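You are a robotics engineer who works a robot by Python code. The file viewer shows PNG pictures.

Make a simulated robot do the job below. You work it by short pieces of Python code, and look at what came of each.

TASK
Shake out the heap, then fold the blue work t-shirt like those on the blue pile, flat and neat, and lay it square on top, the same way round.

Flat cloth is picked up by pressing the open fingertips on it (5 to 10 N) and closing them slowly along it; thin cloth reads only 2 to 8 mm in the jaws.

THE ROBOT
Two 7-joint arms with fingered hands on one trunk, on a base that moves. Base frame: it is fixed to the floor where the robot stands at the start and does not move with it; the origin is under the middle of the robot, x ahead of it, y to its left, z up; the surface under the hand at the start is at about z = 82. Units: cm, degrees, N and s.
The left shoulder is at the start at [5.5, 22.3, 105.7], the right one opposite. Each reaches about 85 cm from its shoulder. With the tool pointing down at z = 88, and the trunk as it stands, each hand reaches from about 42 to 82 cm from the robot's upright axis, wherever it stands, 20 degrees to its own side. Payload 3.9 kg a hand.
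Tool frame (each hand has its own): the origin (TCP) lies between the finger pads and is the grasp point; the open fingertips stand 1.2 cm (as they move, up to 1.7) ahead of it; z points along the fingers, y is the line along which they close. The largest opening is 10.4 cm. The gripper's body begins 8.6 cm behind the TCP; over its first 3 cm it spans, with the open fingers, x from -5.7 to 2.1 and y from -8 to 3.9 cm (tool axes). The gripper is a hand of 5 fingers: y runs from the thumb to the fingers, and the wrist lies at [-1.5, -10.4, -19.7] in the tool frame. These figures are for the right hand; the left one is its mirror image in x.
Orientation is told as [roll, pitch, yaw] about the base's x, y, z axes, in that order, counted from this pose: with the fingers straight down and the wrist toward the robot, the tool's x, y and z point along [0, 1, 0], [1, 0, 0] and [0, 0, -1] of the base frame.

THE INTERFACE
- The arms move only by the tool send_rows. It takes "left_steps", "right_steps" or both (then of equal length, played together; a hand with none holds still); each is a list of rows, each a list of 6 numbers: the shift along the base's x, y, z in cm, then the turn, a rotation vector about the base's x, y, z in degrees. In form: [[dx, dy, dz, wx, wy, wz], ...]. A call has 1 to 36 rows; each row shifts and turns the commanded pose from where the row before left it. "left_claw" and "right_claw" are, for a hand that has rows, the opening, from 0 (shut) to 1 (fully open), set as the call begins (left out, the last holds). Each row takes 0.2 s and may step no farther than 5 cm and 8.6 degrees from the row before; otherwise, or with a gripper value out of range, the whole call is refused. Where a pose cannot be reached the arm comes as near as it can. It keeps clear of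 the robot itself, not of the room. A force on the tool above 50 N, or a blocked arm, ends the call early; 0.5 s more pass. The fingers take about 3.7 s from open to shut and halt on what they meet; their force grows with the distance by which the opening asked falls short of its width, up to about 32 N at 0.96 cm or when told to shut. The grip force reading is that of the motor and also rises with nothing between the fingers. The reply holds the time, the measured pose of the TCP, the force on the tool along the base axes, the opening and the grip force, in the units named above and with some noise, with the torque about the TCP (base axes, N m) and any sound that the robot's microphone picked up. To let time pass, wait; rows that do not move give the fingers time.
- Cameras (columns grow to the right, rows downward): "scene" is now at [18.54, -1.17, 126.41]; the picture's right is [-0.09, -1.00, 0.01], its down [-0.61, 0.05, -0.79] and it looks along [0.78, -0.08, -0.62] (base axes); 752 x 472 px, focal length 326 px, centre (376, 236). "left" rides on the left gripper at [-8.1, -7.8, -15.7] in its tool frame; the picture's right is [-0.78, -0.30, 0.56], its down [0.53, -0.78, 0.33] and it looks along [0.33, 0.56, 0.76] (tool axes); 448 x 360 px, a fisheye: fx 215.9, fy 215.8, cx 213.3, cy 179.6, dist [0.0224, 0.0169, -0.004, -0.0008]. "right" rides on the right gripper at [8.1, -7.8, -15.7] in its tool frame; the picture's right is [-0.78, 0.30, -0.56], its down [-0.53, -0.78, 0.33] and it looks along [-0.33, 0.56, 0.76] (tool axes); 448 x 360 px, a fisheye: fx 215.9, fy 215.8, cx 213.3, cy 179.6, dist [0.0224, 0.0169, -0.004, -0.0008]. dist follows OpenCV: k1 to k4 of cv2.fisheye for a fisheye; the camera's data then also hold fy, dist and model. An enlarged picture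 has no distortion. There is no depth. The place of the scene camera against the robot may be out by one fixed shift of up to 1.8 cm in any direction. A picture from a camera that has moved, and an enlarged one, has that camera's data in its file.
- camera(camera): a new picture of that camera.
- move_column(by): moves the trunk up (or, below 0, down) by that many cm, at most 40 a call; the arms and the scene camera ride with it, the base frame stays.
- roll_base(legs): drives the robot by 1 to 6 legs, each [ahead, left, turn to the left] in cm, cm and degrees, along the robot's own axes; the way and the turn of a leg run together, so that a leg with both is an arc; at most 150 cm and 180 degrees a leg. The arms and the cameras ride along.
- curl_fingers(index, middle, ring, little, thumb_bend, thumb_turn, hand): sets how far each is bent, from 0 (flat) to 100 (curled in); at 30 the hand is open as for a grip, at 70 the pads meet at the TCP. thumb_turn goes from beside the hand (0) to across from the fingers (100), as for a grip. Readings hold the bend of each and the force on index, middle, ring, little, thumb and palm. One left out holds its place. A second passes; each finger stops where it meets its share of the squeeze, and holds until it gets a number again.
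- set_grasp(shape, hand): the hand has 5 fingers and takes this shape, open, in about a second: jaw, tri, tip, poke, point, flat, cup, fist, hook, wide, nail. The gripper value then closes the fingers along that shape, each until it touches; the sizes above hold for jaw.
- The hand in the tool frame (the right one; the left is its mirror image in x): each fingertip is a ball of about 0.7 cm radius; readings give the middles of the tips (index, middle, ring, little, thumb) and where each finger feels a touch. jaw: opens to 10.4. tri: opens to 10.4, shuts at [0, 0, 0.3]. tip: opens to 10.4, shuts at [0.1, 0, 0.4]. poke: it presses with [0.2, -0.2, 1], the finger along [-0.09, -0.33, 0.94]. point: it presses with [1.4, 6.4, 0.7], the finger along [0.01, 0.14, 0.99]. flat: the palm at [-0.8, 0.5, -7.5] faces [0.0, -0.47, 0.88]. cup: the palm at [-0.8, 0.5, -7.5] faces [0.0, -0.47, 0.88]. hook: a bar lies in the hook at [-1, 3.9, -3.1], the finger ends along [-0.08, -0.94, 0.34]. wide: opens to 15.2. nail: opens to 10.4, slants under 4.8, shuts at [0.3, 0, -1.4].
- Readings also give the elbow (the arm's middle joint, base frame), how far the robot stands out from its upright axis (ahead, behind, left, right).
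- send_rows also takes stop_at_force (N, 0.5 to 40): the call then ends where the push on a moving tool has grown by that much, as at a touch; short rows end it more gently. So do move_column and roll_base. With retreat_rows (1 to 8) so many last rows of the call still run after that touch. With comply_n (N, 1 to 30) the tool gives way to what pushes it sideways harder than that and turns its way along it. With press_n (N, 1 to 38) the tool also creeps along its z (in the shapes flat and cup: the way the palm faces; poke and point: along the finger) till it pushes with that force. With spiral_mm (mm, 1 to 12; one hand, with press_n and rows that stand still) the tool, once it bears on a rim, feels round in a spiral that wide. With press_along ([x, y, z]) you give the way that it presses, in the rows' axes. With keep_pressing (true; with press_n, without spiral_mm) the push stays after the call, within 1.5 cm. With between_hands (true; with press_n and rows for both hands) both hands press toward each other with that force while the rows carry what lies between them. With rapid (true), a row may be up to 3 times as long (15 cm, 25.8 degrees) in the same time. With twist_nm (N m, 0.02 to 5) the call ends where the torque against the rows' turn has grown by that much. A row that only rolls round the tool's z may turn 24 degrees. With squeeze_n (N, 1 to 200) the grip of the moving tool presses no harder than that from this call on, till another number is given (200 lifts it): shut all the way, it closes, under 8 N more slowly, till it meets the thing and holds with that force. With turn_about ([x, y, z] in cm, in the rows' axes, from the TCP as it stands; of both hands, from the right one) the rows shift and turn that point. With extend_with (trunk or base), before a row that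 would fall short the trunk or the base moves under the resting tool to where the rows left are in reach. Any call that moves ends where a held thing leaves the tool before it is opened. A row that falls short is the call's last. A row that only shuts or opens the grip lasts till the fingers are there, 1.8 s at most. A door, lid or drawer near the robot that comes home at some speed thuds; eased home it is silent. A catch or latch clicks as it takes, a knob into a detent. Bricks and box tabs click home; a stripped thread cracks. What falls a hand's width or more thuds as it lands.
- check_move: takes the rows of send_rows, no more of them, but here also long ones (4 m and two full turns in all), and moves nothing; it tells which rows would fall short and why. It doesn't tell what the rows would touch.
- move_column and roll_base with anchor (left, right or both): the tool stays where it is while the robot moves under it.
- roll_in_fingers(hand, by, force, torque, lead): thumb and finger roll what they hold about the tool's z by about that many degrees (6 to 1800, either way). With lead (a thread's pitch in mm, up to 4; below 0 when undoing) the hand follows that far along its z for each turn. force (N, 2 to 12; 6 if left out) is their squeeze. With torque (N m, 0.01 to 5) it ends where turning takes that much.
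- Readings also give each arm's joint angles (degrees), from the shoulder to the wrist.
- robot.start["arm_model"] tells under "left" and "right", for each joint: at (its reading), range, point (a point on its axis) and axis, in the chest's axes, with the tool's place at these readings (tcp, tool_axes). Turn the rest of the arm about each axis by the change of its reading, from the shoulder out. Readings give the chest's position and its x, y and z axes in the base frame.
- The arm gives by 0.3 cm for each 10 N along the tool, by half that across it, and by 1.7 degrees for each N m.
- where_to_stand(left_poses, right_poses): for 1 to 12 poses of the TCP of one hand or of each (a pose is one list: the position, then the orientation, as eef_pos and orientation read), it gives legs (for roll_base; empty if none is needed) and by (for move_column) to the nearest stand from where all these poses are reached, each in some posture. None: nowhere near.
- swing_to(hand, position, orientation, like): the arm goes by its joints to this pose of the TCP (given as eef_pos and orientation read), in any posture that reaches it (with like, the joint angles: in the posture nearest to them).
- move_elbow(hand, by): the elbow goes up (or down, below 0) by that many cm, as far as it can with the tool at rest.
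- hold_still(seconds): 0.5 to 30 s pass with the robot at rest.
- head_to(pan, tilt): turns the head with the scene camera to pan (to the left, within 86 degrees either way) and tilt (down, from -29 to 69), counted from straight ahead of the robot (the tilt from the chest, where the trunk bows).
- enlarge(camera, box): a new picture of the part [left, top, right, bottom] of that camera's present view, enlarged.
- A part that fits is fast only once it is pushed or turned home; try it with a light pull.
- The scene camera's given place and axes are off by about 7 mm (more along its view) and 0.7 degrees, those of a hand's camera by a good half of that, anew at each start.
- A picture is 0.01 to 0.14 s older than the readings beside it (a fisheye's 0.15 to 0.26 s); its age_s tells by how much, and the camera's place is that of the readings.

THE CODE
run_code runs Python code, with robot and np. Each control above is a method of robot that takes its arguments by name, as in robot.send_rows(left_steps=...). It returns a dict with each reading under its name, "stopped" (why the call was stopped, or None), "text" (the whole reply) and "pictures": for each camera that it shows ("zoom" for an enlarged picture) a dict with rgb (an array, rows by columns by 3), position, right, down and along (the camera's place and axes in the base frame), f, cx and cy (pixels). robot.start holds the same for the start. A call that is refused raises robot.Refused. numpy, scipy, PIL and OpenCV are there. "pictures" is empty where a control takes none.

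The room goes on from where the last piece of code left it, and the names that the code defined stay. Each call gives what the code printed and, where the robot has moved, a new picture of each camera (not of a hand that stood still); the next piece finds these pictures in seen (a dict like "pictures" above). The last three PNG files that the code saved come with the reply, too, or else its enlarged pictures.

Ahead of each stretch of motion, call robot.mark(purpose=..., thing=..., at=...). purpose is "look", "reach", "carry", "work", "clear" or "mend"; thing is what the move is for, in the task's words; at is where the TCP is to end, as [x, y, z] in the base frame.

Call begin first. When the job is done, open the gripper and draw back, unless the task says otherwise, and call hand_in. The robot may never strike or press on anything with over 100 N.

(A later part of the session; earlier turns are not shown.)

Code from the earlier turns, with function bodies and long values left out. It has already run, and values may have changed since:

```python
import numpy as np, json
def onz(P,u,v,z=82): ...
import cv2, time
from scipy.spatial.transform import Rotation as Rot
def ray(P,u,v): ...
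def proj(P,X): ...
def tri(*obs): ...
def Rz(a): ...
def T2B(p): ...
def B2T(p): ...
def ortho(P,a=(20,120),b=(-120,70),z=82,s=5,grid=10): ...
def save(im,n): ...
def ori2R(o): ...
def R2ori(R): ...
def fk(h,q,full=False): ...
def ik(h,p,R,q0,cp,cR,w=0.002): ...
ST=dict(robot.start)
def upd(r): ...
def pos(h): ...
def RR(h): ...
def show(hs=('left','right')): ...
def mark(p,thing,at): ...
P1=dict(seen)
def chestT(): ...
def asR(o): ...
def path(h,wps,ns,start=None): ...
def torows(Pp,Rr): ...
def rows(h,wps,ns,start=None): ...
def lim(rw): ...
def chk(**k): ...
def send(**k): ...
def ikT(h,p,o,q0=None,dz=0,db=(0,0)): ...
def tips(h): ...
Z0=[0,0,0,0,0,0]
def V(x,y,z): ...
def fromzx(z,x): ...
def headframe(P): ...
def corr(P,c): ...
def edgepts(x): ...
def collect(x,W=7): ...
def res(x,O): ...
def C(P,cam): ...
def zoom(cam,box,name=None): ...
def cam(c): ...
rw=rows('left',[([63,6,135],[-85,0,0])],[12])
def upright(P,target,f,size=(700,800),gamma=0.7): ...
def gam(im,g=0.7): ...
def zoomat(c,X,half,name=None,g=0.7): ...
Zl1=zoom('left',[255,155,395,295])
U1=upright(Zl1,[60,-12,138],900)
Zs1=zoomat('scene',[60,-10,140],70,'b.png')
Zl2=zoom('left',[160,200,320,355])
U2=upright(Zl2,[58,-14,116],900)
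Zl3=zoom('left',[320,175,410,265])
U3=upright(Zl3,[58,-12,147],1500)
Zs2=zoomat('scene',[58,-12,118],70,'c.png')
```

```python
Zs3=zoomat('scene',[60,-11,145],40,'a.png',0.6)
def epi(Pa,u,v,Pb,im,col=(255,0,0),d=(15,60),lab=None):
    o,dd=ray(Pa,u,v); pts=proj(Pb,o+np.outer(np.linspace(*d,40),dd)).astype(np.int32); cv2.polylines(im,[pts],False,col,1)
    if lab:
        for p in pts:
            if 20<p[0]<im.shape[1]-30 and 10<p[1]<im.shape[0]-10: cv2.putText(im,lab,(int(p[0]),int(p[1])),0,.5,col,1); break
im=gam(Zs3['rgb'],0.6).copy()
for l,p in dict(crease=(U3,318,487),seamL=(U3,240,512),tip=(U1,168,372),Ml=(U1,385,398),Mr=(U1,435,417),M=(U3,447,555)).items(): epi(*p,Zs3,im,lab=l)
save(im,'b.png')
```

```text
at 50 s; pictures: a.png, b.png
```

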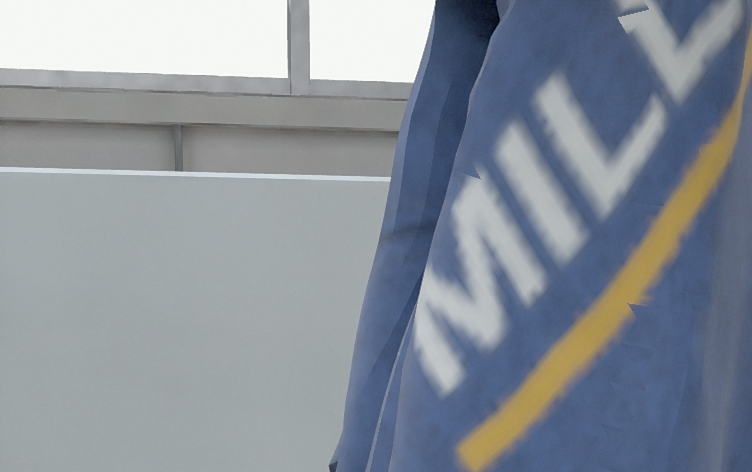

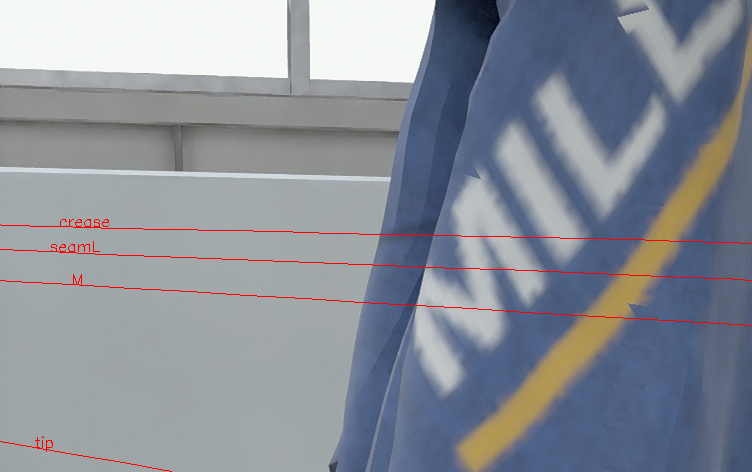

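```python
for n,s,r in [('ridge',(Zs3,382,238),(U3,305,487)),('ridge_in',(Zs3,432,228),(U3,322,487)),('M',(Zs3,415,318),(U3,447,555)),('Mbot',(Zs3,445,394),(U3,548,636)),('tip',(Zs1,376,230),(U1,168,372)),('Mseam',(Zs1,387,270),(U1,388,398)),('corner',(Zs1,347,408),(U1,260,525)),('Mend',(Zs2,318,240),(U2,372,430))]:
    X,e=tri(s,r); print(n,B2T(X).round(1),e)
print(B2T(tips('right')))
```

```text
ridge [ 58.9 -10.9 145. ] [0.03, 0.03]
ridge_in [ 58.6 -11.9 145.1] [0.07, 0.07]
M [ 55.8 -11.  143.5] [0.12, 0.12]
Mbot [ 53.7 -11.2 141.9] [0.04, 0.04]
tip [ 66.8 -10.9 139.5] [0.4, 0.4]
Mseam [ 58.3 -10.1 138.7] [0.18, 0.18]
corner [ 62.8  -9.2 133.1] [0.63, 0.63]
Mend [ 56.6  -8.9 118.7] [0.16, 0.16]
[[ 58.26 -11.2  151.82]
 [ 59.02 -12.97 151.72]
 [ 58.92 -14.53 151.87]
 [ 60.7  -15.57 155.89]
 [ 57.36 -12.14 150.49]]
at 50 s; pictures: none, as the robot has not moved
```

```python
o=[-88,0,-15]
rw=rows('left',[([58.8,-2,124.5],o),([57.2,-7.6,123.3],o)],[5,4]); chk(left_steps=rw)
mark('reach','blue work t-shirt (sleeve)',[56.7,-10.3,123])
r=send(left_steps=rw,left_claw=0.65); show(['left'])
Zl=zoomat('left',[57,-9,123],55); U1=upright(Zl,[57,-9,123],800,size=(600,600)); save(U1['rgb'],'a.png')
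Zs=zoomat('scene',[57,-9,122],45,'b.png')
```

```text
left_steps (np.float64(3.6), np.float64(3.1), 9)
every row is in reach
left fingertips at the last pose, as now bent (base frame): [[62.3, 12.2, 123.9], [62.4, 12.2, 122.2], [62.5, 12.6, 120.5], [62.0, 14.5, 119.1], [50.6, 11.4, 123.3]]
left T [ 57.3  -7.6 123.3] ori [-88.  -0. -15.] gap 6.88 grip 0.0 F [0.6, 0.0, 0.2] ff [0.1, 0.0, 0.0, 0.0, 0.0, 0.1] q [63, 12, -34, 78, 91, -47, 52]
base T [-0.4  0.3] 0.5 chest [ -2.2  -0.1 120.4] bow 1.3 trunk [-31.8, 7.4] out [65.0, 36.0, 36.0, 48.0] t 52.5
at 53 s; pictures: scene, left, a.png, b.png
```

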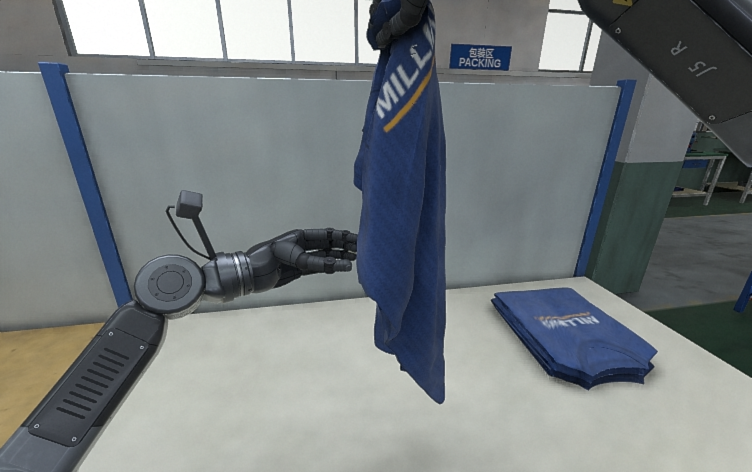

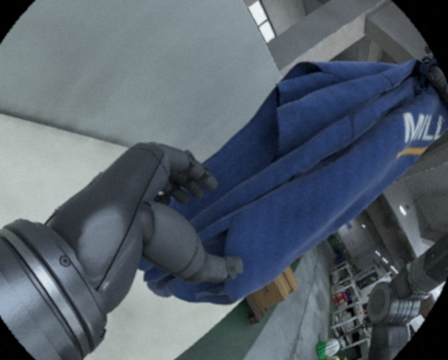

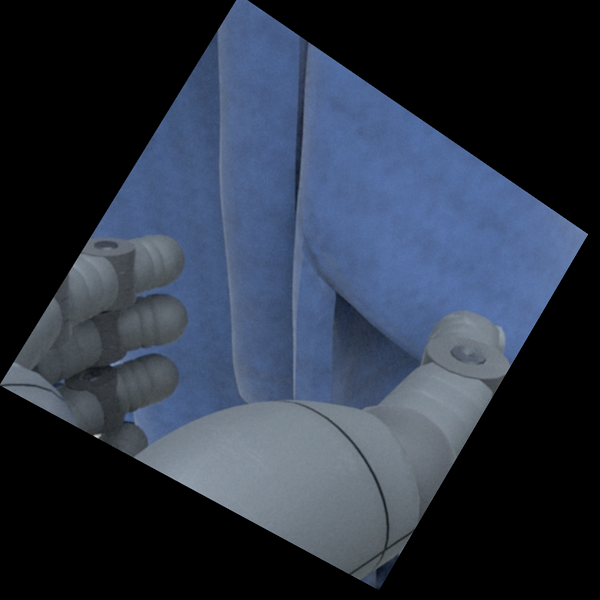

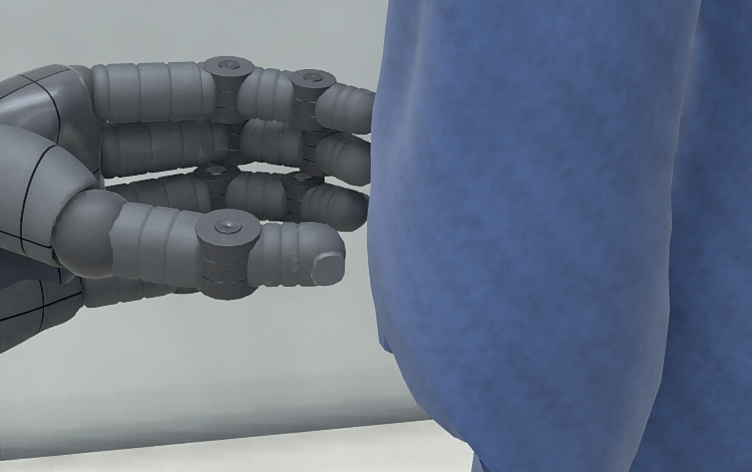

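```python
def mosaic(c,target,f,size,boxes,gamma=0.65):
    base=upright(cam(c),target,f,size,gamma); im=base['rgb'].copy()
    for b in boxes:
        Z=zoom(c,b); Z=dict(Z); W=dict(Z); W['rgb']=np.full_like(Z['rgb'],255)
        u=upright(Z,target,f,size,gamma)['rgb']; m=cv2.erode(upright(W,target,f,size,1)['rgb'][...,0],np.ones((5,5)))>250
        im[m]=u[m]
    base['rgb']=im; return base
U=mosaic('left',[57,-10,132],520,(700,1000),[[130,190,260,320],[200,160,320,280],[240,60,380,200],[300,100,430,230],[330,40,448,160]]); save(U['rgb'],'a.png')
```

```text
at 53 s; pictures: a.png
```

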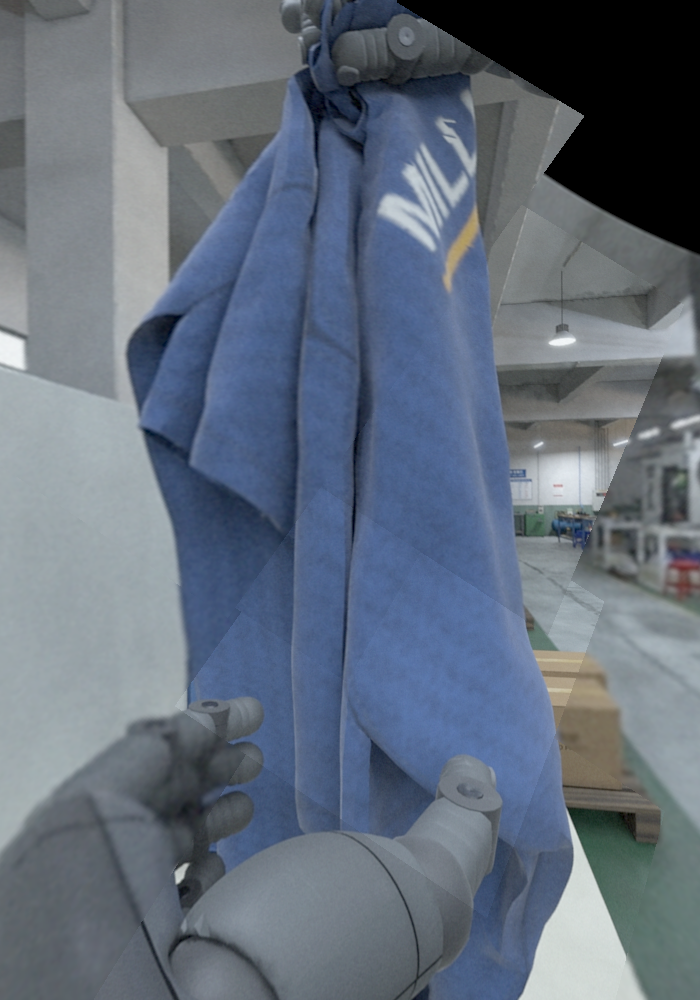

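```python
U0=upright(Zl1,[60,-12,138],900)
for n,s,r in [('junction',(U1,335,287),(U2,392,343)),('striplow',(U1,245,399),(U2,325,400)),('MseamL',(U,308,326),(U0,385,398)),('MseamR',(U,355,357),(U0,435,417)),('corner',(U,192,467),(U0,258,527))]:
    X,e=tri(s,r); print(n,B2T(X).round(1),e)
print(B2T(tips('left')), B2T(U1['position']))
for u in [(222,180),(296,180),(310,180),(230,300),(294,300),(333,300)]:
    o_,d=ray(U1,*u); o_=B2T(o_); d=B2T(d); print(u,[(o_+d*(b-o_[1])/d[1]).round(1) for b in(-9,-10.5)])
```

```text
junction [ 55.8  -7.8 124. ] [0.08, 0.08]
striplow [ 58.8  -9.9 119.2] [0.05, 0.05]
MseamL [ 58.4  -9.4 138.6] [0.08, 0.08]
MseamR [ 56.8 -10.7 137.7] [0.12, 0.12]
corner [ 63.3  -9.9 133.4] [0.15, 0.15]
[[ 61.07  -9.09 123.93]
 [ 61.16  -8.99 122.21]
 [ 61.35  -8.6  120.69]
 [ 61.78  -7.25 119.19]
 [ 53.19  -6.7  123.28]] [ 53.65   9.71 132.01]
(222, 180) [array([ 59. ,  -9. , 126.2]), array([ 59.4, -10.5, 125.7])]
(296, 180) [array([ 57.1,  -9. , 126.3]), array([ 57.4, -10.5, 125.8])]
(310, 180) [array([ 56.8,  -9. , 126.3]), array([ 57. , -10.5, 125.8])]
(230, 300) [array([ 58.9,  -9. , 122.8]), array([ 59.3, -10.5, 122.1])]
(294, 300) [array([ 57.2,  -9. , 123. ]), array([ 57.4, -10.5, 122.3])]
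(333, 300) [array([ 56.1,  -9. , 123.1]), array([ 56.3, -10.5, 122.4])]
at 53 s; pictures: none, as the robot has not moved
```

```python
r=send(left_steps=rows('left',[([58,-7.8,121.2],None),([57.9,-11.0,121.0],None)],[3,4]),left_claw=0.42)
r=send(left_steps=[Z0],left_claw=0)
show(['left']); print(B2T(tips('left')))
U=mosaic('left',[57,-10,126],600,(700,800),[[130,190,260,320],[200,160,320,280],[240,60,380,200],[300,100,430,230]]); save(U['rgb'],'a.png')
Zs=zoomat('scene',[57,-9,122],45,'b.png')
```

```text
left T [ 57.9 -11.  120.9] ori [-88.  -0. -15.] gap 0.0 grip 32.6 F [0.5, -0.1, 0.2] ff [0.0, 0.0, 0.0, 0.0, 0.0, 0.0] q [62, 8, -36, 74, 90, -44, 49]
base T [-0.4  0.3] 0.5 chest [ -2.2  -0.1 120.4] bow 1.3 trunk [-31.8, 7.4] out [64.0, 36.0, 33.0, 48.0] t 57.0
[[ 58.25 -11.64 121.64]
 [ 58.28 -11.6  120.37]
 [ 57.83 -10.99 118.28]
 [ 58.49  -9.68 116.75]
 [ 56.9  -11.11 121.  ]]
at 57 s; pictures: scene, left, a.png, b.png
```

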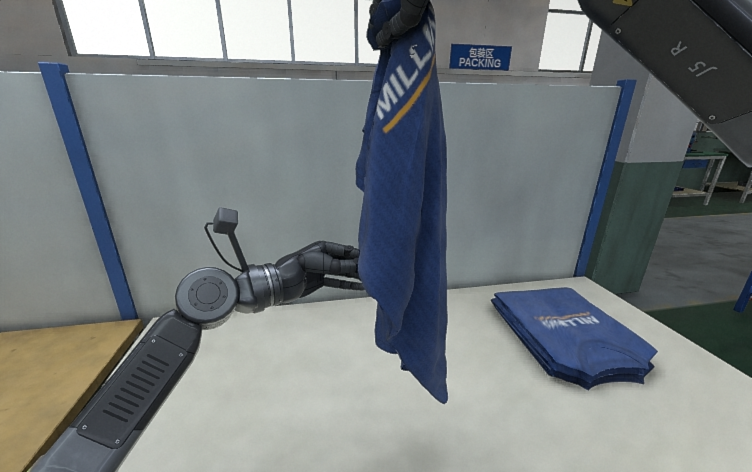

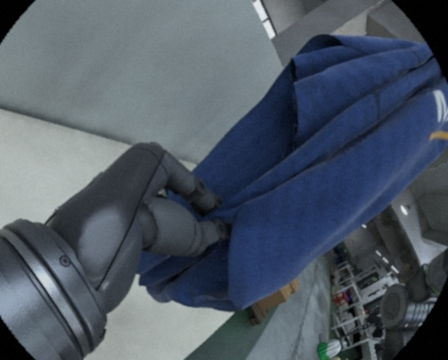

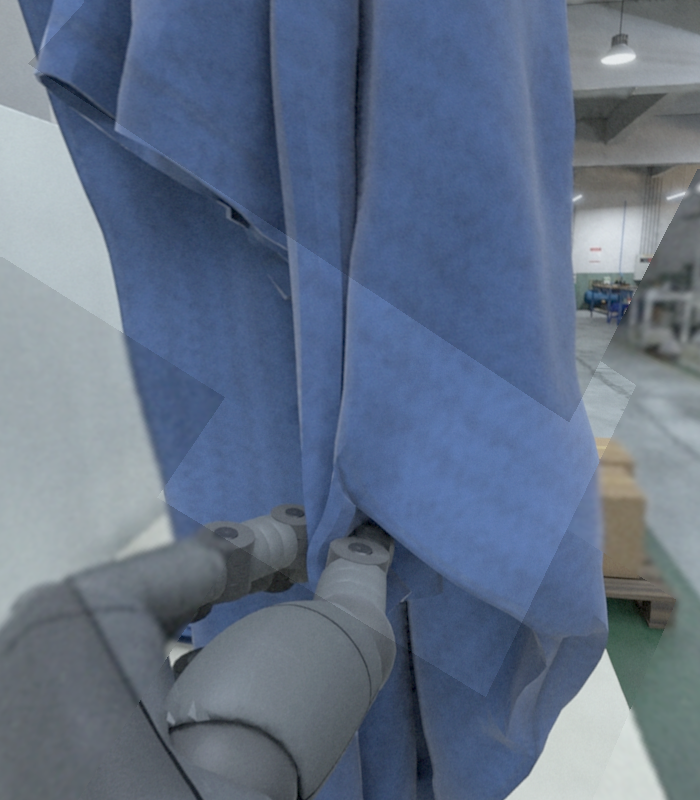

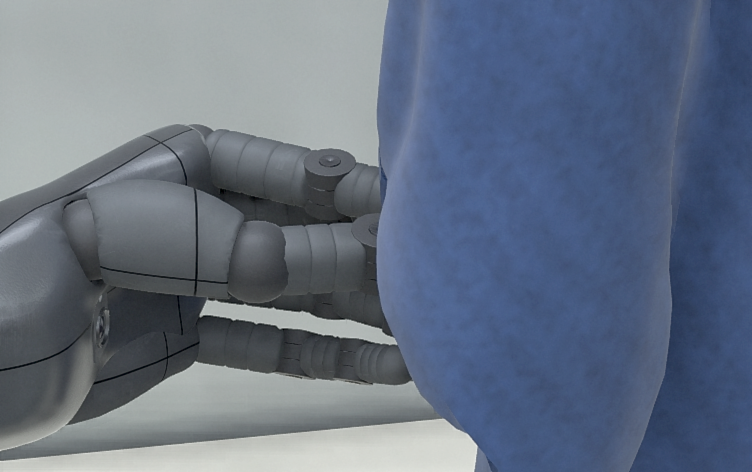

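```python
rw=rows('left',[([58,1,126],[-70,-5,-15]),([58,12,136],[-45,-25,-15]),([58,17,149],[-15,-50,-15])],[4,5,5]); chk(left_steps=rw)
mark('work','blue work t-shirt (open it out)',[58,17,149])
r=send(left_steps=rw); show()
```

```text
left_steps (np.float64(3.4), np.float64(7.8), 14)
every row is in reach
left fingertips at the last pose, as now bent (base frame): [[49.5, 34.6, 149.2], [49.7, 36.0, 149.0], [49.2, 38.0, 148.5], [48.6, 39.9, 149.3], [48.7, 35.2, 148.2]]
left T [ 58.  17. 149.] ori [-15. -50. -15.] gap 0.0 grip 31.9 F [1.1, -2.6, 0.0] ff [0.0, 0.1, 0.0, 0.1, 0.0, 0.0] q [102, 34, -38, 81, 64, -64, 24]
right T [ 58.  -11.9 151.9] ori [  0. -55.  20.] gap 0.0 grip 32.4 F [-0.8, 2.3, -0.7] ff [0.0, 0.0, 0.1, 0.0, 0.0, 0.1] q [123, 37, -71, 84, -120, 52, -139]
base T [-0.4  0.3] 0.5 chest [ -2.2  -0.  120.4] bow 1.3 trunk [-31.8, 7.4] out [62.0, 36.0, 48.0, 48.0] t 60.7
at 61 s; pictures: scene, left
```

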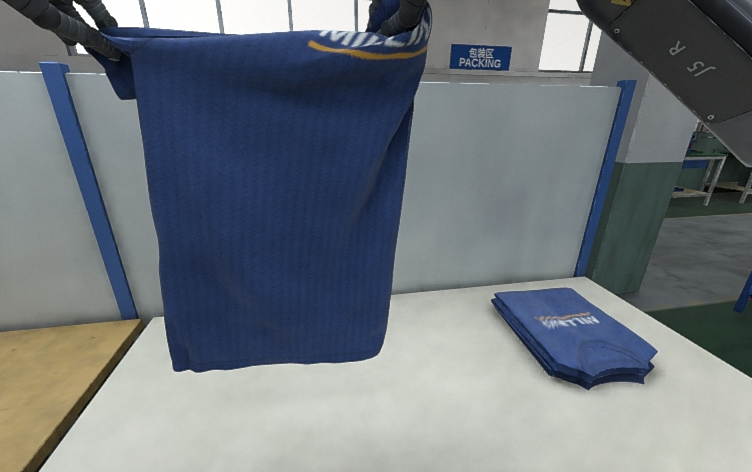

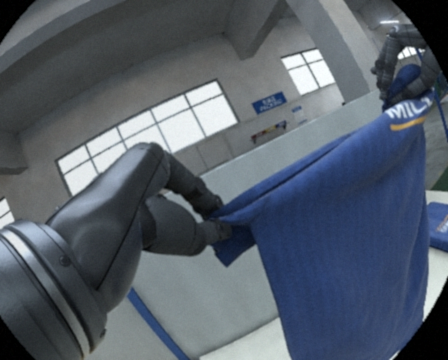

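```python
COL=[(92,8.0,19.0),(106.2,2.2,9.3),(120.3,-1.8,1.4),(127.5,-2.5,-1)]
def chest_for(base,cz):
    a,b,yw=base; c=np.array(COL); off=np.interp(cz,c[:,0],c[:,1]); bow=np.interp(cz,c[:,0],c[:,2])
    R=Rz(np.radians(yw)); return np.array([a,b,cz])+R@[off,0,0], R@Rot.from_euler('y',bow,degrees=True).as_matrix()
def sim(h,poses,base,cz,q0=None,verbose=True):
    c,R=chest_for(base,cz); q=np.array(ST[h+'_joint angles']) if q0 is None else np.array(q0,float); out=[]
    for p,o in poses:
        q,e=ik(h,p,asR(o),q,c,R); pts=fk(h,q,True)[2]; out.append((q,e))
        if verbose: print(' ',h,np.round(p),q.round(0),round(e,1),'elbow',(c+R@pts[3]).round(0))
    return out
for base in [(8,20,-45),(5,25,-50),(10,25,-35)]:
    print(base)
    sim('left',[([80,-18,134],[-15,-50,-75]),([80,-8,110],[-10,-35,-75]),([80,14,87],[0,-20,-70])],base,118)
    sim('right',[([51,-20,137],[0,-55,-45]),([51,-10,112],[0,-35,-45]),([51,12,88],[0,-15,-40])],base,118)
Zs=zoom('scene',[60,0,480,264],'a.png')
```

```text
(8, 20, -45)
  left [ 80 -18 134] [108.  17. -27.   7.  97. -56. -55.] 1.9 elbow [ 53.  19. 128.]
  left [ 80  -8 110] [ 93.  25. -26.   5.  94. -71. -66.] 3.3 elbow [ 56.  22. 120.]
  left [80 14 87] [ 68.  41. -18.   5.  93. -77. -87.] 7.2 elbow [ 57.  32. 109.]
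  right [ 51 -20 137] [ 119.   14.  -82.   93. -154.   83. -102.] 0.0 elbow [ 10. -22. 132.]
  right [ 51 -10 112] [ 101.    4.  -90.  104. -153.   99.  -85.] 0.0 elbow [ 17. -21. 123.]
  right [51 12 88] [  70.  -20.  -99.   88. -161.   98.  -79.] 1.5 elbow [ 23.  -8. 106.]
(5, 25, -50)
  left [ 80 -18 134] [107.  19. -25.   7.  95. -49. -56.] 4.2 elbow [ 51.  21. 127.]
  left [ 80  -8 110] [ 92.  27. -26.   5.  94. -64. -66.] 1.3 elbow [ 54.  24. 119.]
  left [80 14 87] [ 68.  42. -19.   5.  94. -71. -85.] 5.8 elbow [ 55.  33. 109.]
  right [ 51 -20 137] [ 116.    8.  -82.   78. -156.   70. -105.] 0.0 elbow [  7. -16. 131.]
  right [ 51 -10 112] [ 100.    1.  -90.   92. -155.   86.  -91.] 0.0 elbow [ 12. -15. 122.]
  right [51 12 88] [  72.  -20.  -98.   82. -161.   88.  -85.] 1.5 elbow [ 18.  -4. 107.]
(10, 25, -35)
  left [ 80 -18 134] [106.   2. -42.   7. 115. -42. -55.] 5.3 elbow [ 51.  23. 127.]
  left [ 80  -8 110] [ 93.   8. -45.   5. 112. -58. -65.] 0.6 elbow [ 54.  26. 119.]
  left [80 14 87] [ 74.  24. -41.   5. 107. -67. -82.] 6.1 elbow [ 56.  35. 109.]
  right [ 51 -20 137] [ 118.   33.  -81.  103. -154.   85. -106.] 0.0 elbow [ 11. -23. 130.]
  right [ 51 -10 112] [  99.   24.  -89.  116. -155.  102.  -87.] 0.0 elbow [ 18. -22. 121.]
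  right [51 12 88] [  74.   -7. -100.   99. -158.  105.  -72.] 0.0 elbow [ 28.  -8. 107.]
at 63 s; pictures: a.png
```

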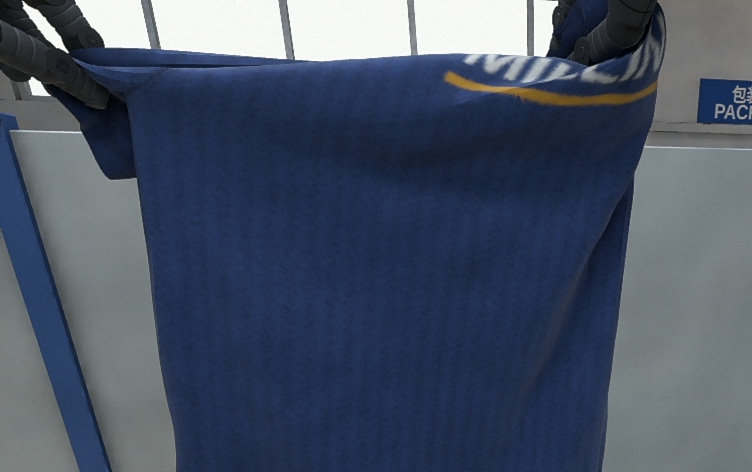

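```python
S1=C(P1['scene'],'scene')
for n,p in dict(Lfoot=(205,452),Lfoot2=(170,457),Rfoot=(630,378),base=(372,460)).items(): print(n,B2T(onz(S1,*p,z=3 if n!='base' else 28)).round(0))
Sn=cam('scene')
def onplane(P,u,v,ax,val):
    o,d=ray(P,u,v); o=B2T(o); d=B2T(d); return o+d*(val-o[ax])/d[ax]
for p in [(174,371),(378,355),(133,55),(424,60)]: print(p,onplane(Sn,*p,0,57).round(1))
for base in [(0,0,50),(2,0,45)]:
  for cz in (120,):
    print(base,cz)
    sim('left',[([40,41,149],[-15,-50,45]),([40,41,133],[-15,-45,45]),([40,31,110],[-10,-30,40]),([40,24,87],[0,-15,30])],base,cz)
    sim('right',[([68,41,152],[0,-60,70]),([68,41,136],[0,-55,70]),([68,31,113],[0,-40,65]),([68,24,88],[0,-20,55])],base,cz)
```

```text
Lfoot [36. 43.  3.]
Lfoot2 [36. 53.  3.]
Rfoot [  37. -100.    3.]
base [25. -5. 28.]
(174, 371) [ 57.   18.8 106.2]
(378, 355) [ 57.  -12.1 104.6]
(133, 55) [ 57.   14.8 147.8]
(424, 60) [ 57.  -17.  148.6]
(0, 0, 50) 120
  left [ 40  41 149] [111.   8. -51.  79.  34. -75.  54.] 0.0 elbow [  1.  41. 132.]
  left [ 40  41 133] [ 94.  15. -57.  99.  25. -78.  65.] 0.0 elbow [ -0.  45. 122.]
  left [ 40  31 110] [ 76.  10. -73. 111.  15. -87.  78.] 0.0 elbow [  2.  43. 112.]
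  left [40 24 87] [ 61.   2. -90.  96.   9. -78.  78.] 0.0 elbow [  3.  37. 103.]
  right [ 68  41 152] [ 124.   30.  -92.   44.  -90.   20. -169.] 3.1 elbow [ 46.  -3. 136.]
  right [ 68  41 136] [ 114.   41.  -97.   60.  -90.   13. -169.] 0.9 elbow [ 49.  -7. 130.]
  right [ 68  31 113] [  93.   61.  -89.   86. -123.   18. -145.] 0.0 elbow [ 51. -17. 120.]
  right [68 24 88] [  67.   60.  -86.   83. -145.   23. -126.] 0.0 elbow [ 50. -17. 113.]
(2, 0, 45) 120
  left [ 40  41 149] [112.  17. -52.  87.  36. -80.  56.] 0.0 elbow [  3.  44. 132.]
  left [ 40  41 133] [ 94.  24. -57. 107.  28. -82.  67.] 0.0 elbow [  1.  47. 123.]
  left [ 40  31 110] [ 77.  17. -73. 119.  16. -92.  81.] 0.0 elbow [  4.  45. 112.]
  left [40 24 87] [ 61.   9. -91. 104.   8. -83.  82.] 0.0 elbow [  5.  40. 103.]
  right [ 68  41 152] [ 122.   24.  -89.   42.  -90.   20. -169.] 3.0 elbow [ 46.  -3. 136.]
  right [ 68  41 136] [ 112.   33.  -94.   58.  -90.   13. -169.] 0.7 elbow [ 50.  -7. 130.]
  right [ 68  31 113] [  89.   54.  -84.   86. -126.   21. -144.] 0.0 elbow [ 52. -17. 119.]
  right [68 24 88] [  67.   53.  -83.   83. -146.   26. -129.] 0.0 elbow [ 51. -18. 111.]
at 63 s; pictures: none, as the robot has not moved
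```

```python
def baseT():
    b=ST['robot x, y, heading']; p=B2T([b[0],b[1],0]); return np.array([p[0],p[1],b[2]-19.6])
def leg_to(a,b,yw):
    c=baseT(); d=Rz(-np.radians(c[2]))@[a-c[0],b-c[1],0]; return [float(d[0]),float(d[1]),float(yw-c[2])]
def before(p,o,base):
    """pose to take now so that after driving to base it is (p,o)"""
    c=baseT(); R=Rz(np.radians(c[2]-base[2])); return np.array([c[0],c[1],0])+R@(np.array(p)-[base[0],base[1],0]), R@asR(o)
B1=(-0.4,0.3,50)
pl=before([40,41,131],[-15,-45,45],B1); pr=before([68.3,41,134],[0,-42,56],B1); print(pl[0],pr[0])
# keep the hands' distance on the way
def pair(wl,wr,ns):
    return rows('left',wl,ns),rows('right',wr,ns)
ml=(pos('left')+pl[0])/2; mr=(pos('right')+pr[0])/2; print(np.linalg.norm(ml-mr))
L,R_=pair([pl],[pr],[12]); chk(left_steps=L,right_steps=R_)
sim('right',[([68.3,41,134],[0,-42,56]),([68.3,32,108],[0,-32,56]),([68.3,25,88],[0,-20,55])],B1,120);
```

```text
[ 56.76  -4.01 131.  ] [ 75.14 -25.53 134.  ]
27.00237980258571
left_steps (np.float64(2.3), np.float64(1.0), 12)
right_steps (np.float64(2.4), np.float64(1.6), 12)
every row is in reach
left fingertips at the last pose, as now bent (base frame): [[55.5, 14.5, 131.2], [55.4, 15.9, 131.0], [54.6, 17.7, 130.4], [53.7, 19.5, 131.3], [54.5, 14.8, 130.2]]
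right fingertips at the last pose, as now bent (base frame): [[79.5, 1.8, 133.9], [80.4, 0.2, 133.8], [80.4, -1.4, 134.0], [83.2, -1.8, 137.5], [78.4, 0.9, 132.8]]
  right [ 68.  41. 134.] [ 108.   34.  -77.   57. -117.   41. -156.] 0.0 elbow [ 48.  -3. 128.]
  right [ 68.  32. 108.] [  83.   56.  -79.   85. -136.   33. -136.] 0.0 elbow [ 51. -14. 117.]
  right [68. 25. 88.] [  66.   58.  -83.   80. -142.   23. -132.] 0.0 elbow [ 50. -16. 112.]
at 63 s; pictures: scene
```

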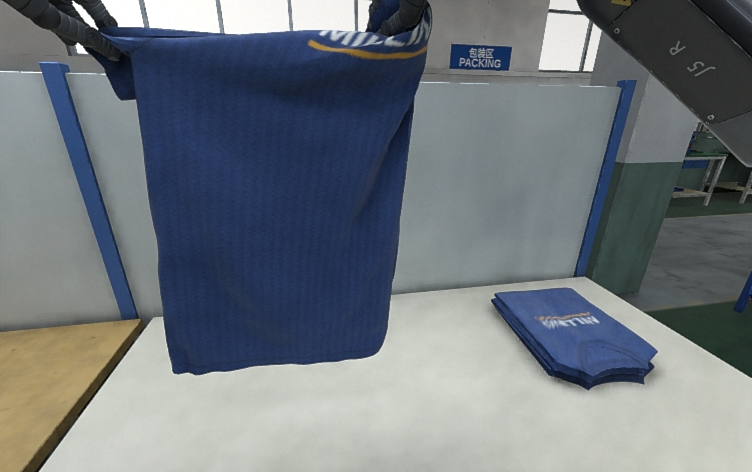

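```python
mark('carry','blue work t-shirt (lay it out)',[54,41,132])
r=send(left_steps=L,right_steps=R_)
upd(robot.roll_base(legs=[leg_to(*B1)]))
upd(robot.head_to(pan=-14,tilt=42)); show()
```

```text
left T [ 39.6  40.8 131. ] ori [-15. -45.  45.] gap 0.0 grip 31.9 F [0.7, 0.5, 0.0] ff [0.0, 0.0, 0.0, 0.0, 0.0, 0.0] q [91, 15, -57, 102, 23, -78, 66]
right T [ 68.   41.1 133.9] ori [  0. -42.  56.] gap 0.0 grip 31.7 F [-0.7, -0.3, -0.9] ff [0.1, 0.0, 0.0, 0.1, 0.1, 0.0] q [108, 35, -78, 58, -118, 41, -154]
base T [ 0.  -0.1] 50.6 chest [ -1.2  -1.7 120.2] bow 1.4 trunk [-31.7, 7.5] out [78.0, 36.0, 36.0, 46.0] t 69.6
at 70 s; pictures: scene, right, left
```

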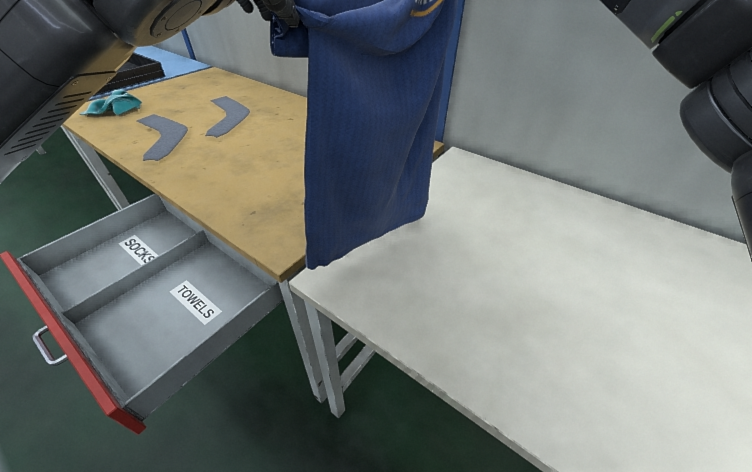

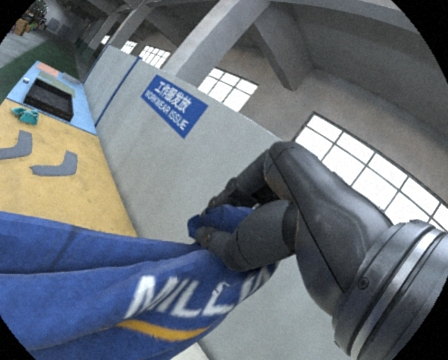

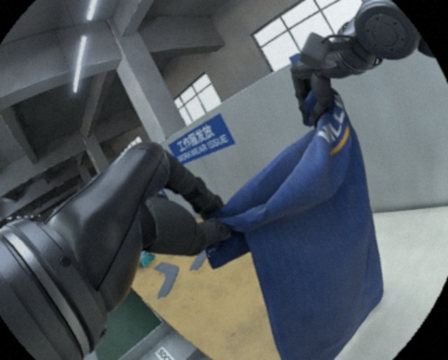

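```python
wl=[([40,40,125],[-15,-42,45]),([40.5,35,116],[-12,-36,43]),([41,29,107],[-10,-30,40])]
wr=[([68.6,40,128],[0,-40,56]),([69.2,35,119],[0,-36,56]),([69.8,29,110],[0,-32,56])]
L,R_=pair(wl,wr,[3,4,4]); chk(left_steps=L,right_steps=R_)
mark('work','blue work t-shirt (lay it out)',[55,-2,108])
r=send(left_steps=L,right_steps=R_)
print(leg_to(0,-32,50.6))
upd(robot.roll_base(legs=[leg_to(0,-32,50.6)])); show()
```

```text
left_steps (np.float64(2.8), np.float64(1.6), 11)
right_steps (np.float64(2.8), np.float64(1.0), 11)
every row is in reach
left fingertips at the last pose, as now bent (base frame): [[29.8, 41.2, 106.9], [28.8, 41.9, 106.7], [26.7, 42.6, 106.5], [24.9, 43.2, 107.6], [28.7, 40.5, 106.3]]
right fingertips at the last pose, as now bent (base frame): [[55.4, 51.3, 109.9], [57.1, 50.8, 109.7], [58.4, 49.8, 110.1], [60.6, 52.4, 113.2], [55.2, 49.7, 109.0]]
[-24.657097929436983, -20.21164097662124, 0.0]
left T [ 41.1  -2.9 107.1] ori [-10. -30.  40.] gap 0.0 grip 32.3 F [0.5, 0.7, 0.1] ff [0.0, 0.0, 0.1, 0.0, 0.0, 0.1] q [72, 7, -75, 109, 10, -86, 78]
right T [ 69.9  -2.7 110.1] ori [  0. -32.  56.] gap 0.0 grip 31.9 F [-0.8, 0.0, -0.6] ff [0.0, 0.1, 0.0, 0.1, 0.0, 0.0] q [87, 61, -82, 87, -130, 32, -139]
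base T [  0.  -31.7] 51.1 chest [ -0.8 -34.  120.3] bow 1.3 trunk [-31.7, 7.4] out [71.0, 36.0, 30.0, 57.0] t 79.1
at 79 s; pictures: scene, right, left
```

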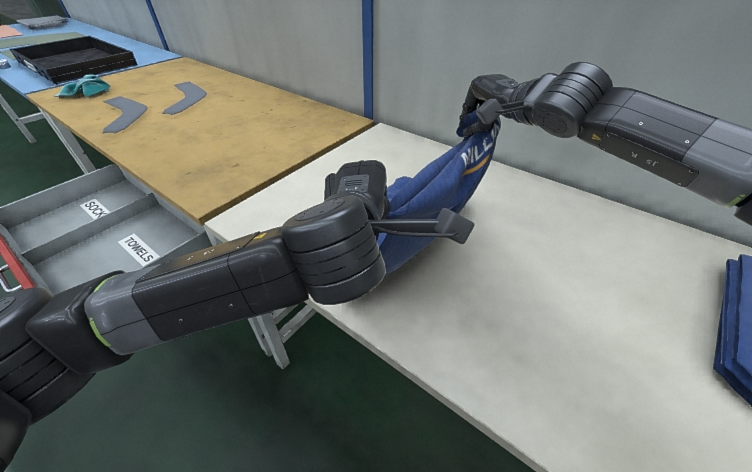

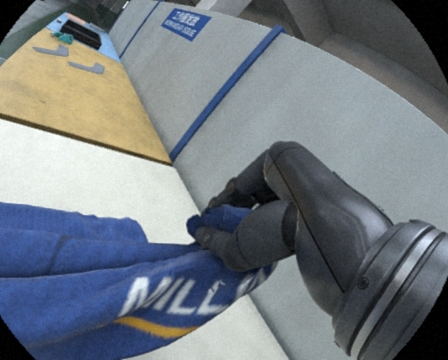

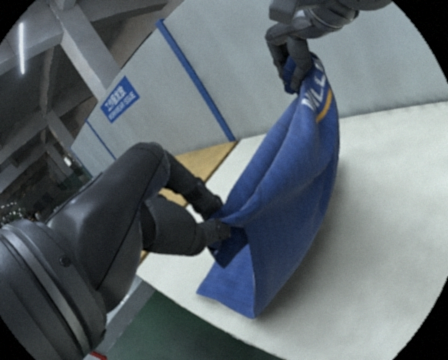

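```python
wl=[([41.5,-10,97],[-5,-20,25]),([42,-17,86],[0,-10,10])]
wr=[([70.3,-10,99],[0,-25,50]),([70.8,-17,87.5],[0,-15,45])]
L,R_=pair(wl,wr,[5,6]); chk(left_steps=L,right_steps=R_)
```

```text
left_steps (np.float64(2.6), np.float64(3.4), 11)
right_steps (np.float64(2.8), np.float64(1.9), 11)
every row is in reach
left fingertips at the last pose, as now bent (base frame): [[46.1, -2.2, 85.6], [45.4, -1.1, 85.7], [43.9, 0.5, 85.9], [43.1, 1.9, 87.3], [44.7, -2.3, 85.5]]
right fingertips at the last pose, as now bent (base frame): [[71.9, 8.3, 87.2], [73.5, 7.5, 87.1], [74.6, 6.3, 87.6], [77.6, 9.2, 89.7], [71.4, 6.7, 86.8]]
at 80 s; pictures: scene
```

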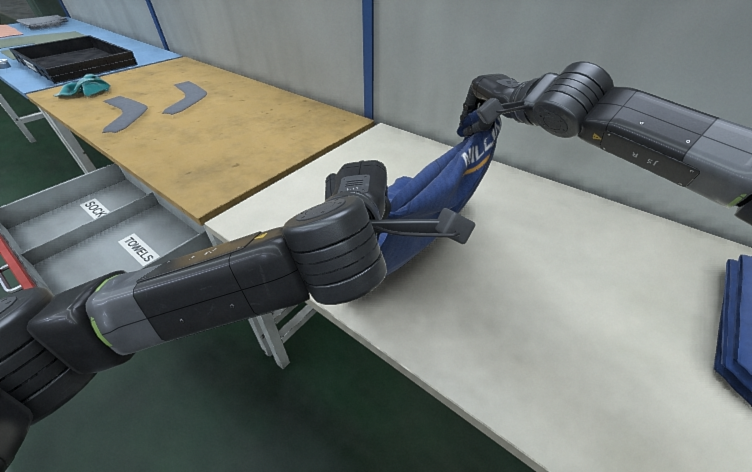

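```python
mark('work','blue work t-shirt (lay it out)',[56,-17,86])
r=send(left_steps=L,right_steps=R_); show()
mark('clear','blue work t-shirt',[56,-20,92])
r=send(left_steps=[Z0]*7,right_steps=[Z0]*7,left_claw=0.55,right_claw=0.7)
L,R_=pair([([42,-19,93],None)],[([70.8,-20,96],None)],[4])
r=send(left_steps=L,right_steps=R_); show()
```

```text
left T [ 42. -17.  86.] ori [ -0. -10.  10.] gap 0.0 grip 31.9 F [0.7, 0.3, 0.0] ff [0.1, 0.1, 0.1, 0.0, 0.0, 0.1] q [62, -4, -92, 92, 19, -66, 64]
right T [ 70.8 -16.9  87.5] ori [ -0. -15.  45.] gap 0.0 grip 32.1 F [-1.2, 0.0, 0.0] ff [0.0, 0.0, 0.0, 0.1, 0.1, 0.1] q [65, 70, -85, 89, -144, 29, -122]
base T [  0.  -31.7] 51.2 chest [ -0.8 -34.  120.3] bow 1.3 trunk [-31.7, 7.4] out [60.0, 36.0, 28.0, 59.0] t 83.0
left T [ 41.9 -19.   93. ] ori [ -0. -10.  10.] gap 5.62 grip 0.1 F [0.0, 0.3, 0.0] ff [0.0, 0.0, 0.1, 0.0, 0.0, 0.0] q [67, -7, -87, 97, 25, -75, 63]
right T [ 70.8 -20.   96. ] ori [ -0. -15.  45.] gap 7.1 grip 0.1 F [-0.4, 0.3, -0.1] ff [0.1, 0.0, 0.0, 0.0, 0.0, 0.0] q [74, 79, -84, 97, -128, 36, -136]
base T [  0.  -31.7] 51.2 chest [ -0.8 -34.  120.2] bow 1.3 trunk [-31.7, 7.4] out [60.0, 36.0, 28.0, 60.0] t 86.7
at 87 s; pictures: scene, right, left
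```

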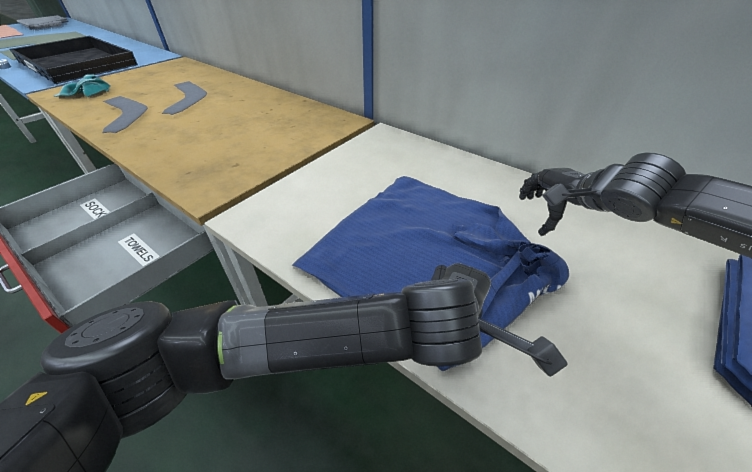

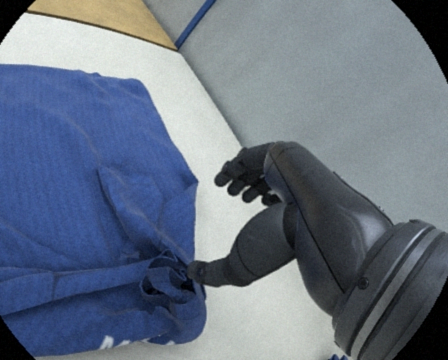

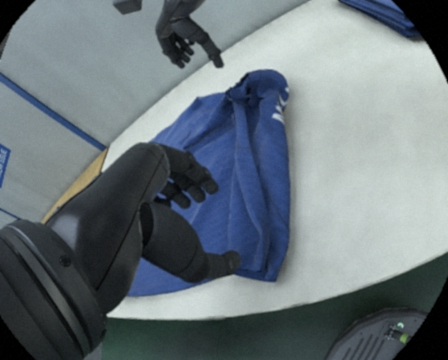

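```python
def omosaic(c,boxes,a=(28,112),b=(-50,45),z=82.6,s=10,grid=10,g=0.6):
    kw=dict(a=a,b=b,z=z,s=s,grid=0); im=ortho(cam(c),**kw)
    for bx in boxes:
        Z=zoom(c,bx); W=dict(Z); W['rgb']=np.full_like(Z['rgb'],255)
        m=cv2.erode(ortho(W,**kw)[...,0],np.ones((5,5)))>250; im[m]=ortho(Z,**kw)[m]
    im=gam(im,g); return addgrid(im,a,b,s,grid)
def addgrid(im,a,b,s,grid):
    if not grid: return im
    im=im.copy(); ov=im.copy()
    for g in range(int(np.ceil(a[0]/grid))*grid,int(a[1])+1,grid):
        y=int((a[1]-g)*s); cv2.line(ov,(0,y),(im.shape[1],y),(255,60,60),1)
        for I in(im,ov): cv2.putText(I,str(g),(2,y-2),0,0.45,(255,0,0),1)
    for g in range(int(np.ceil(b[0]/grid))*grid,int(b[1])+1,grid):
        x=int((b[1]-g)*s); cv2.line(ov,(x,0),(x,im.shape[0]),(255,60,60),1)
        for I in(im,ov): cv2.putText(I,str(g),(x+2,12),0,0.45,(255,0,0),1)
    return cv2.addWeighted(im,0.75,ov,0.25,0)
def autoboxes(c,a,b,z=82.6):
    P=cam(c); H,W=P['rgb'].shape[:2]
    A,B=np.meshgrid(np.linspace(*a,25),np.linspace(*b,25)); uv=proj(P,T2B(np.stack([A,B,np.full_like(A,z)],-1))).reshape(-1,2)
    uv=uv[(uv[:,0]>0)&(uv[:,0]<W)&(uv[:,1]>0)&(uv[:,1]<H)]
    if not len(uv): return []
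    bw,bh=(240,150) if c=='scene' else (130,130); out=[]
    lo=uv.min(0); hi=uv.max(0); nx=max(1,int(np.ceil((hi[0]-lo[0])/(bw*.85)))); ny=max(1,int(np.ceil((hi[1]-lo[1])/(bh*.85))))
    for i in range(nx):
        for j in range(ny):
            cx=lo[0]+(hi[0]-lo[0])*(i+.5)/nx; cy=lo[1]+(hi[1]-lo[1])*(j+.5)/ny
            x0=np.clip(cx-bw/2,0,W-bw); y0=np.clip(cy-bh/2,0,H-bh)
            if np.any((uv[:,0]>x0)&(uv[:,0]<x0+bw)&(uv[:,1]>y0)&(uv[:,1]<y0+bh)): out.append([x0,y0,x0+bw,y0+bh])
    return out
def top(c,name,a=(28,112),b=(-50,45),z=82.6,s=10,grid=10,g=0.6):
    im=omosaic(c,autoboxes(c,a,b,z),a,b,z,s,grid,g)
    if name: save(im,name)
    return im
top('scene','a.png',a=(30,100),b=(-35,38),s=12); top('right','b.png',a=(30,100),b=(-35,38),s=12); top('left','c.png',a=(30,100),b=(-35,38),s=12);
```

```text
at 87 s; pictures: a.png, b.png, c.png
```

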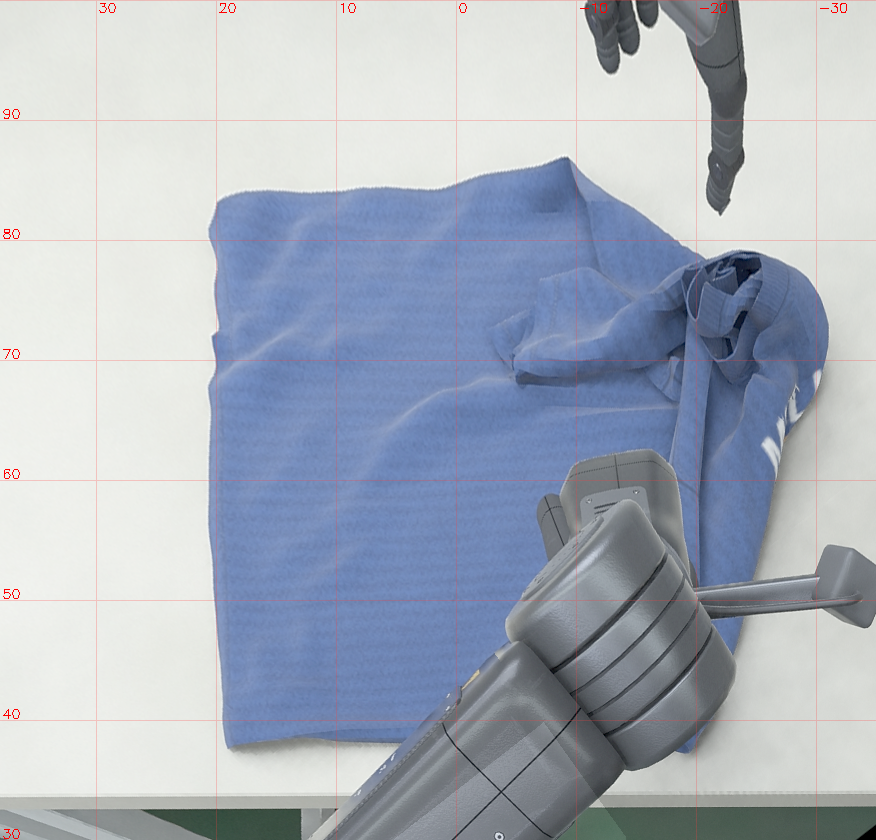

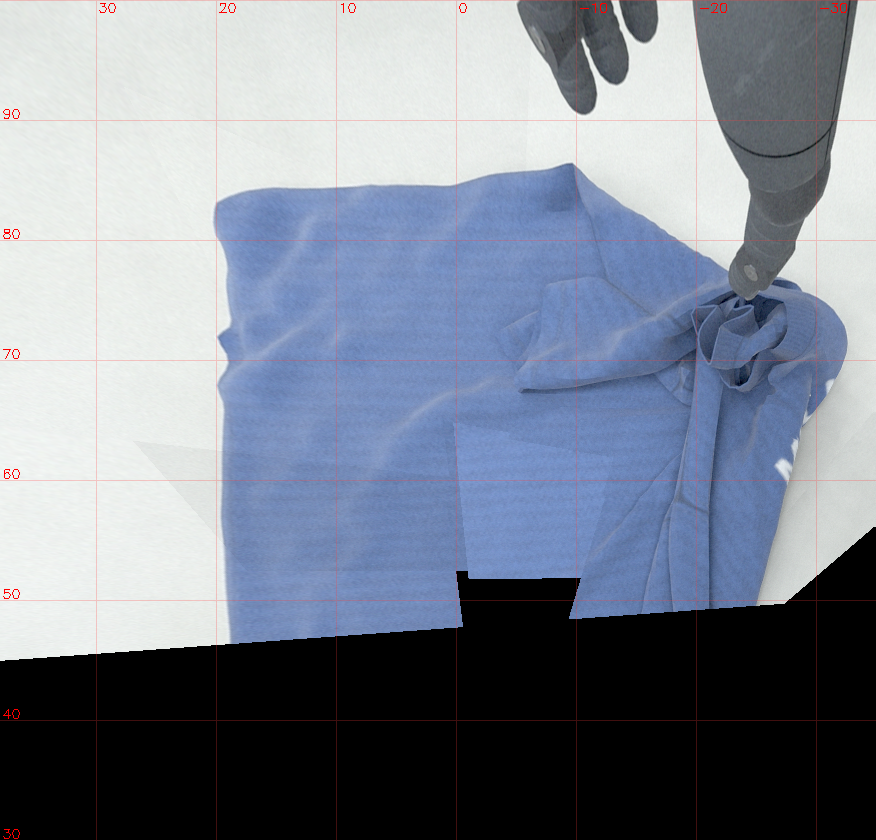

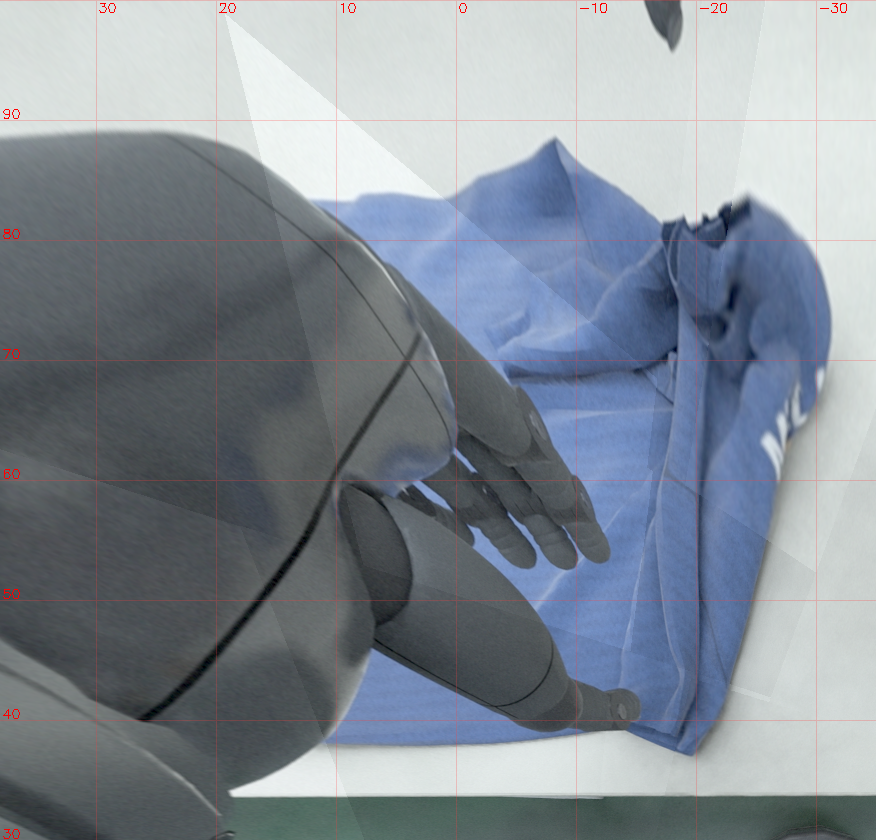

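```python
Zr=zoomat('right',[71,-19,84],62); Ur=upright(Zr,[71,-19,84],900,(800,800),0.6); save(Ur['rgb'],'a.png')
Zs=zoomat('scene',[72,-17,84],42,'b.png',0.6)
Zl=zoomat('left',[52,-19,84],95); Ul=upright(Zl,[52,-19,84],700,(700,900),0.6); save(Ul['rgb'],'c.png')
```

```text
at 87 s; pictures: a.png, b.png, c.png
```

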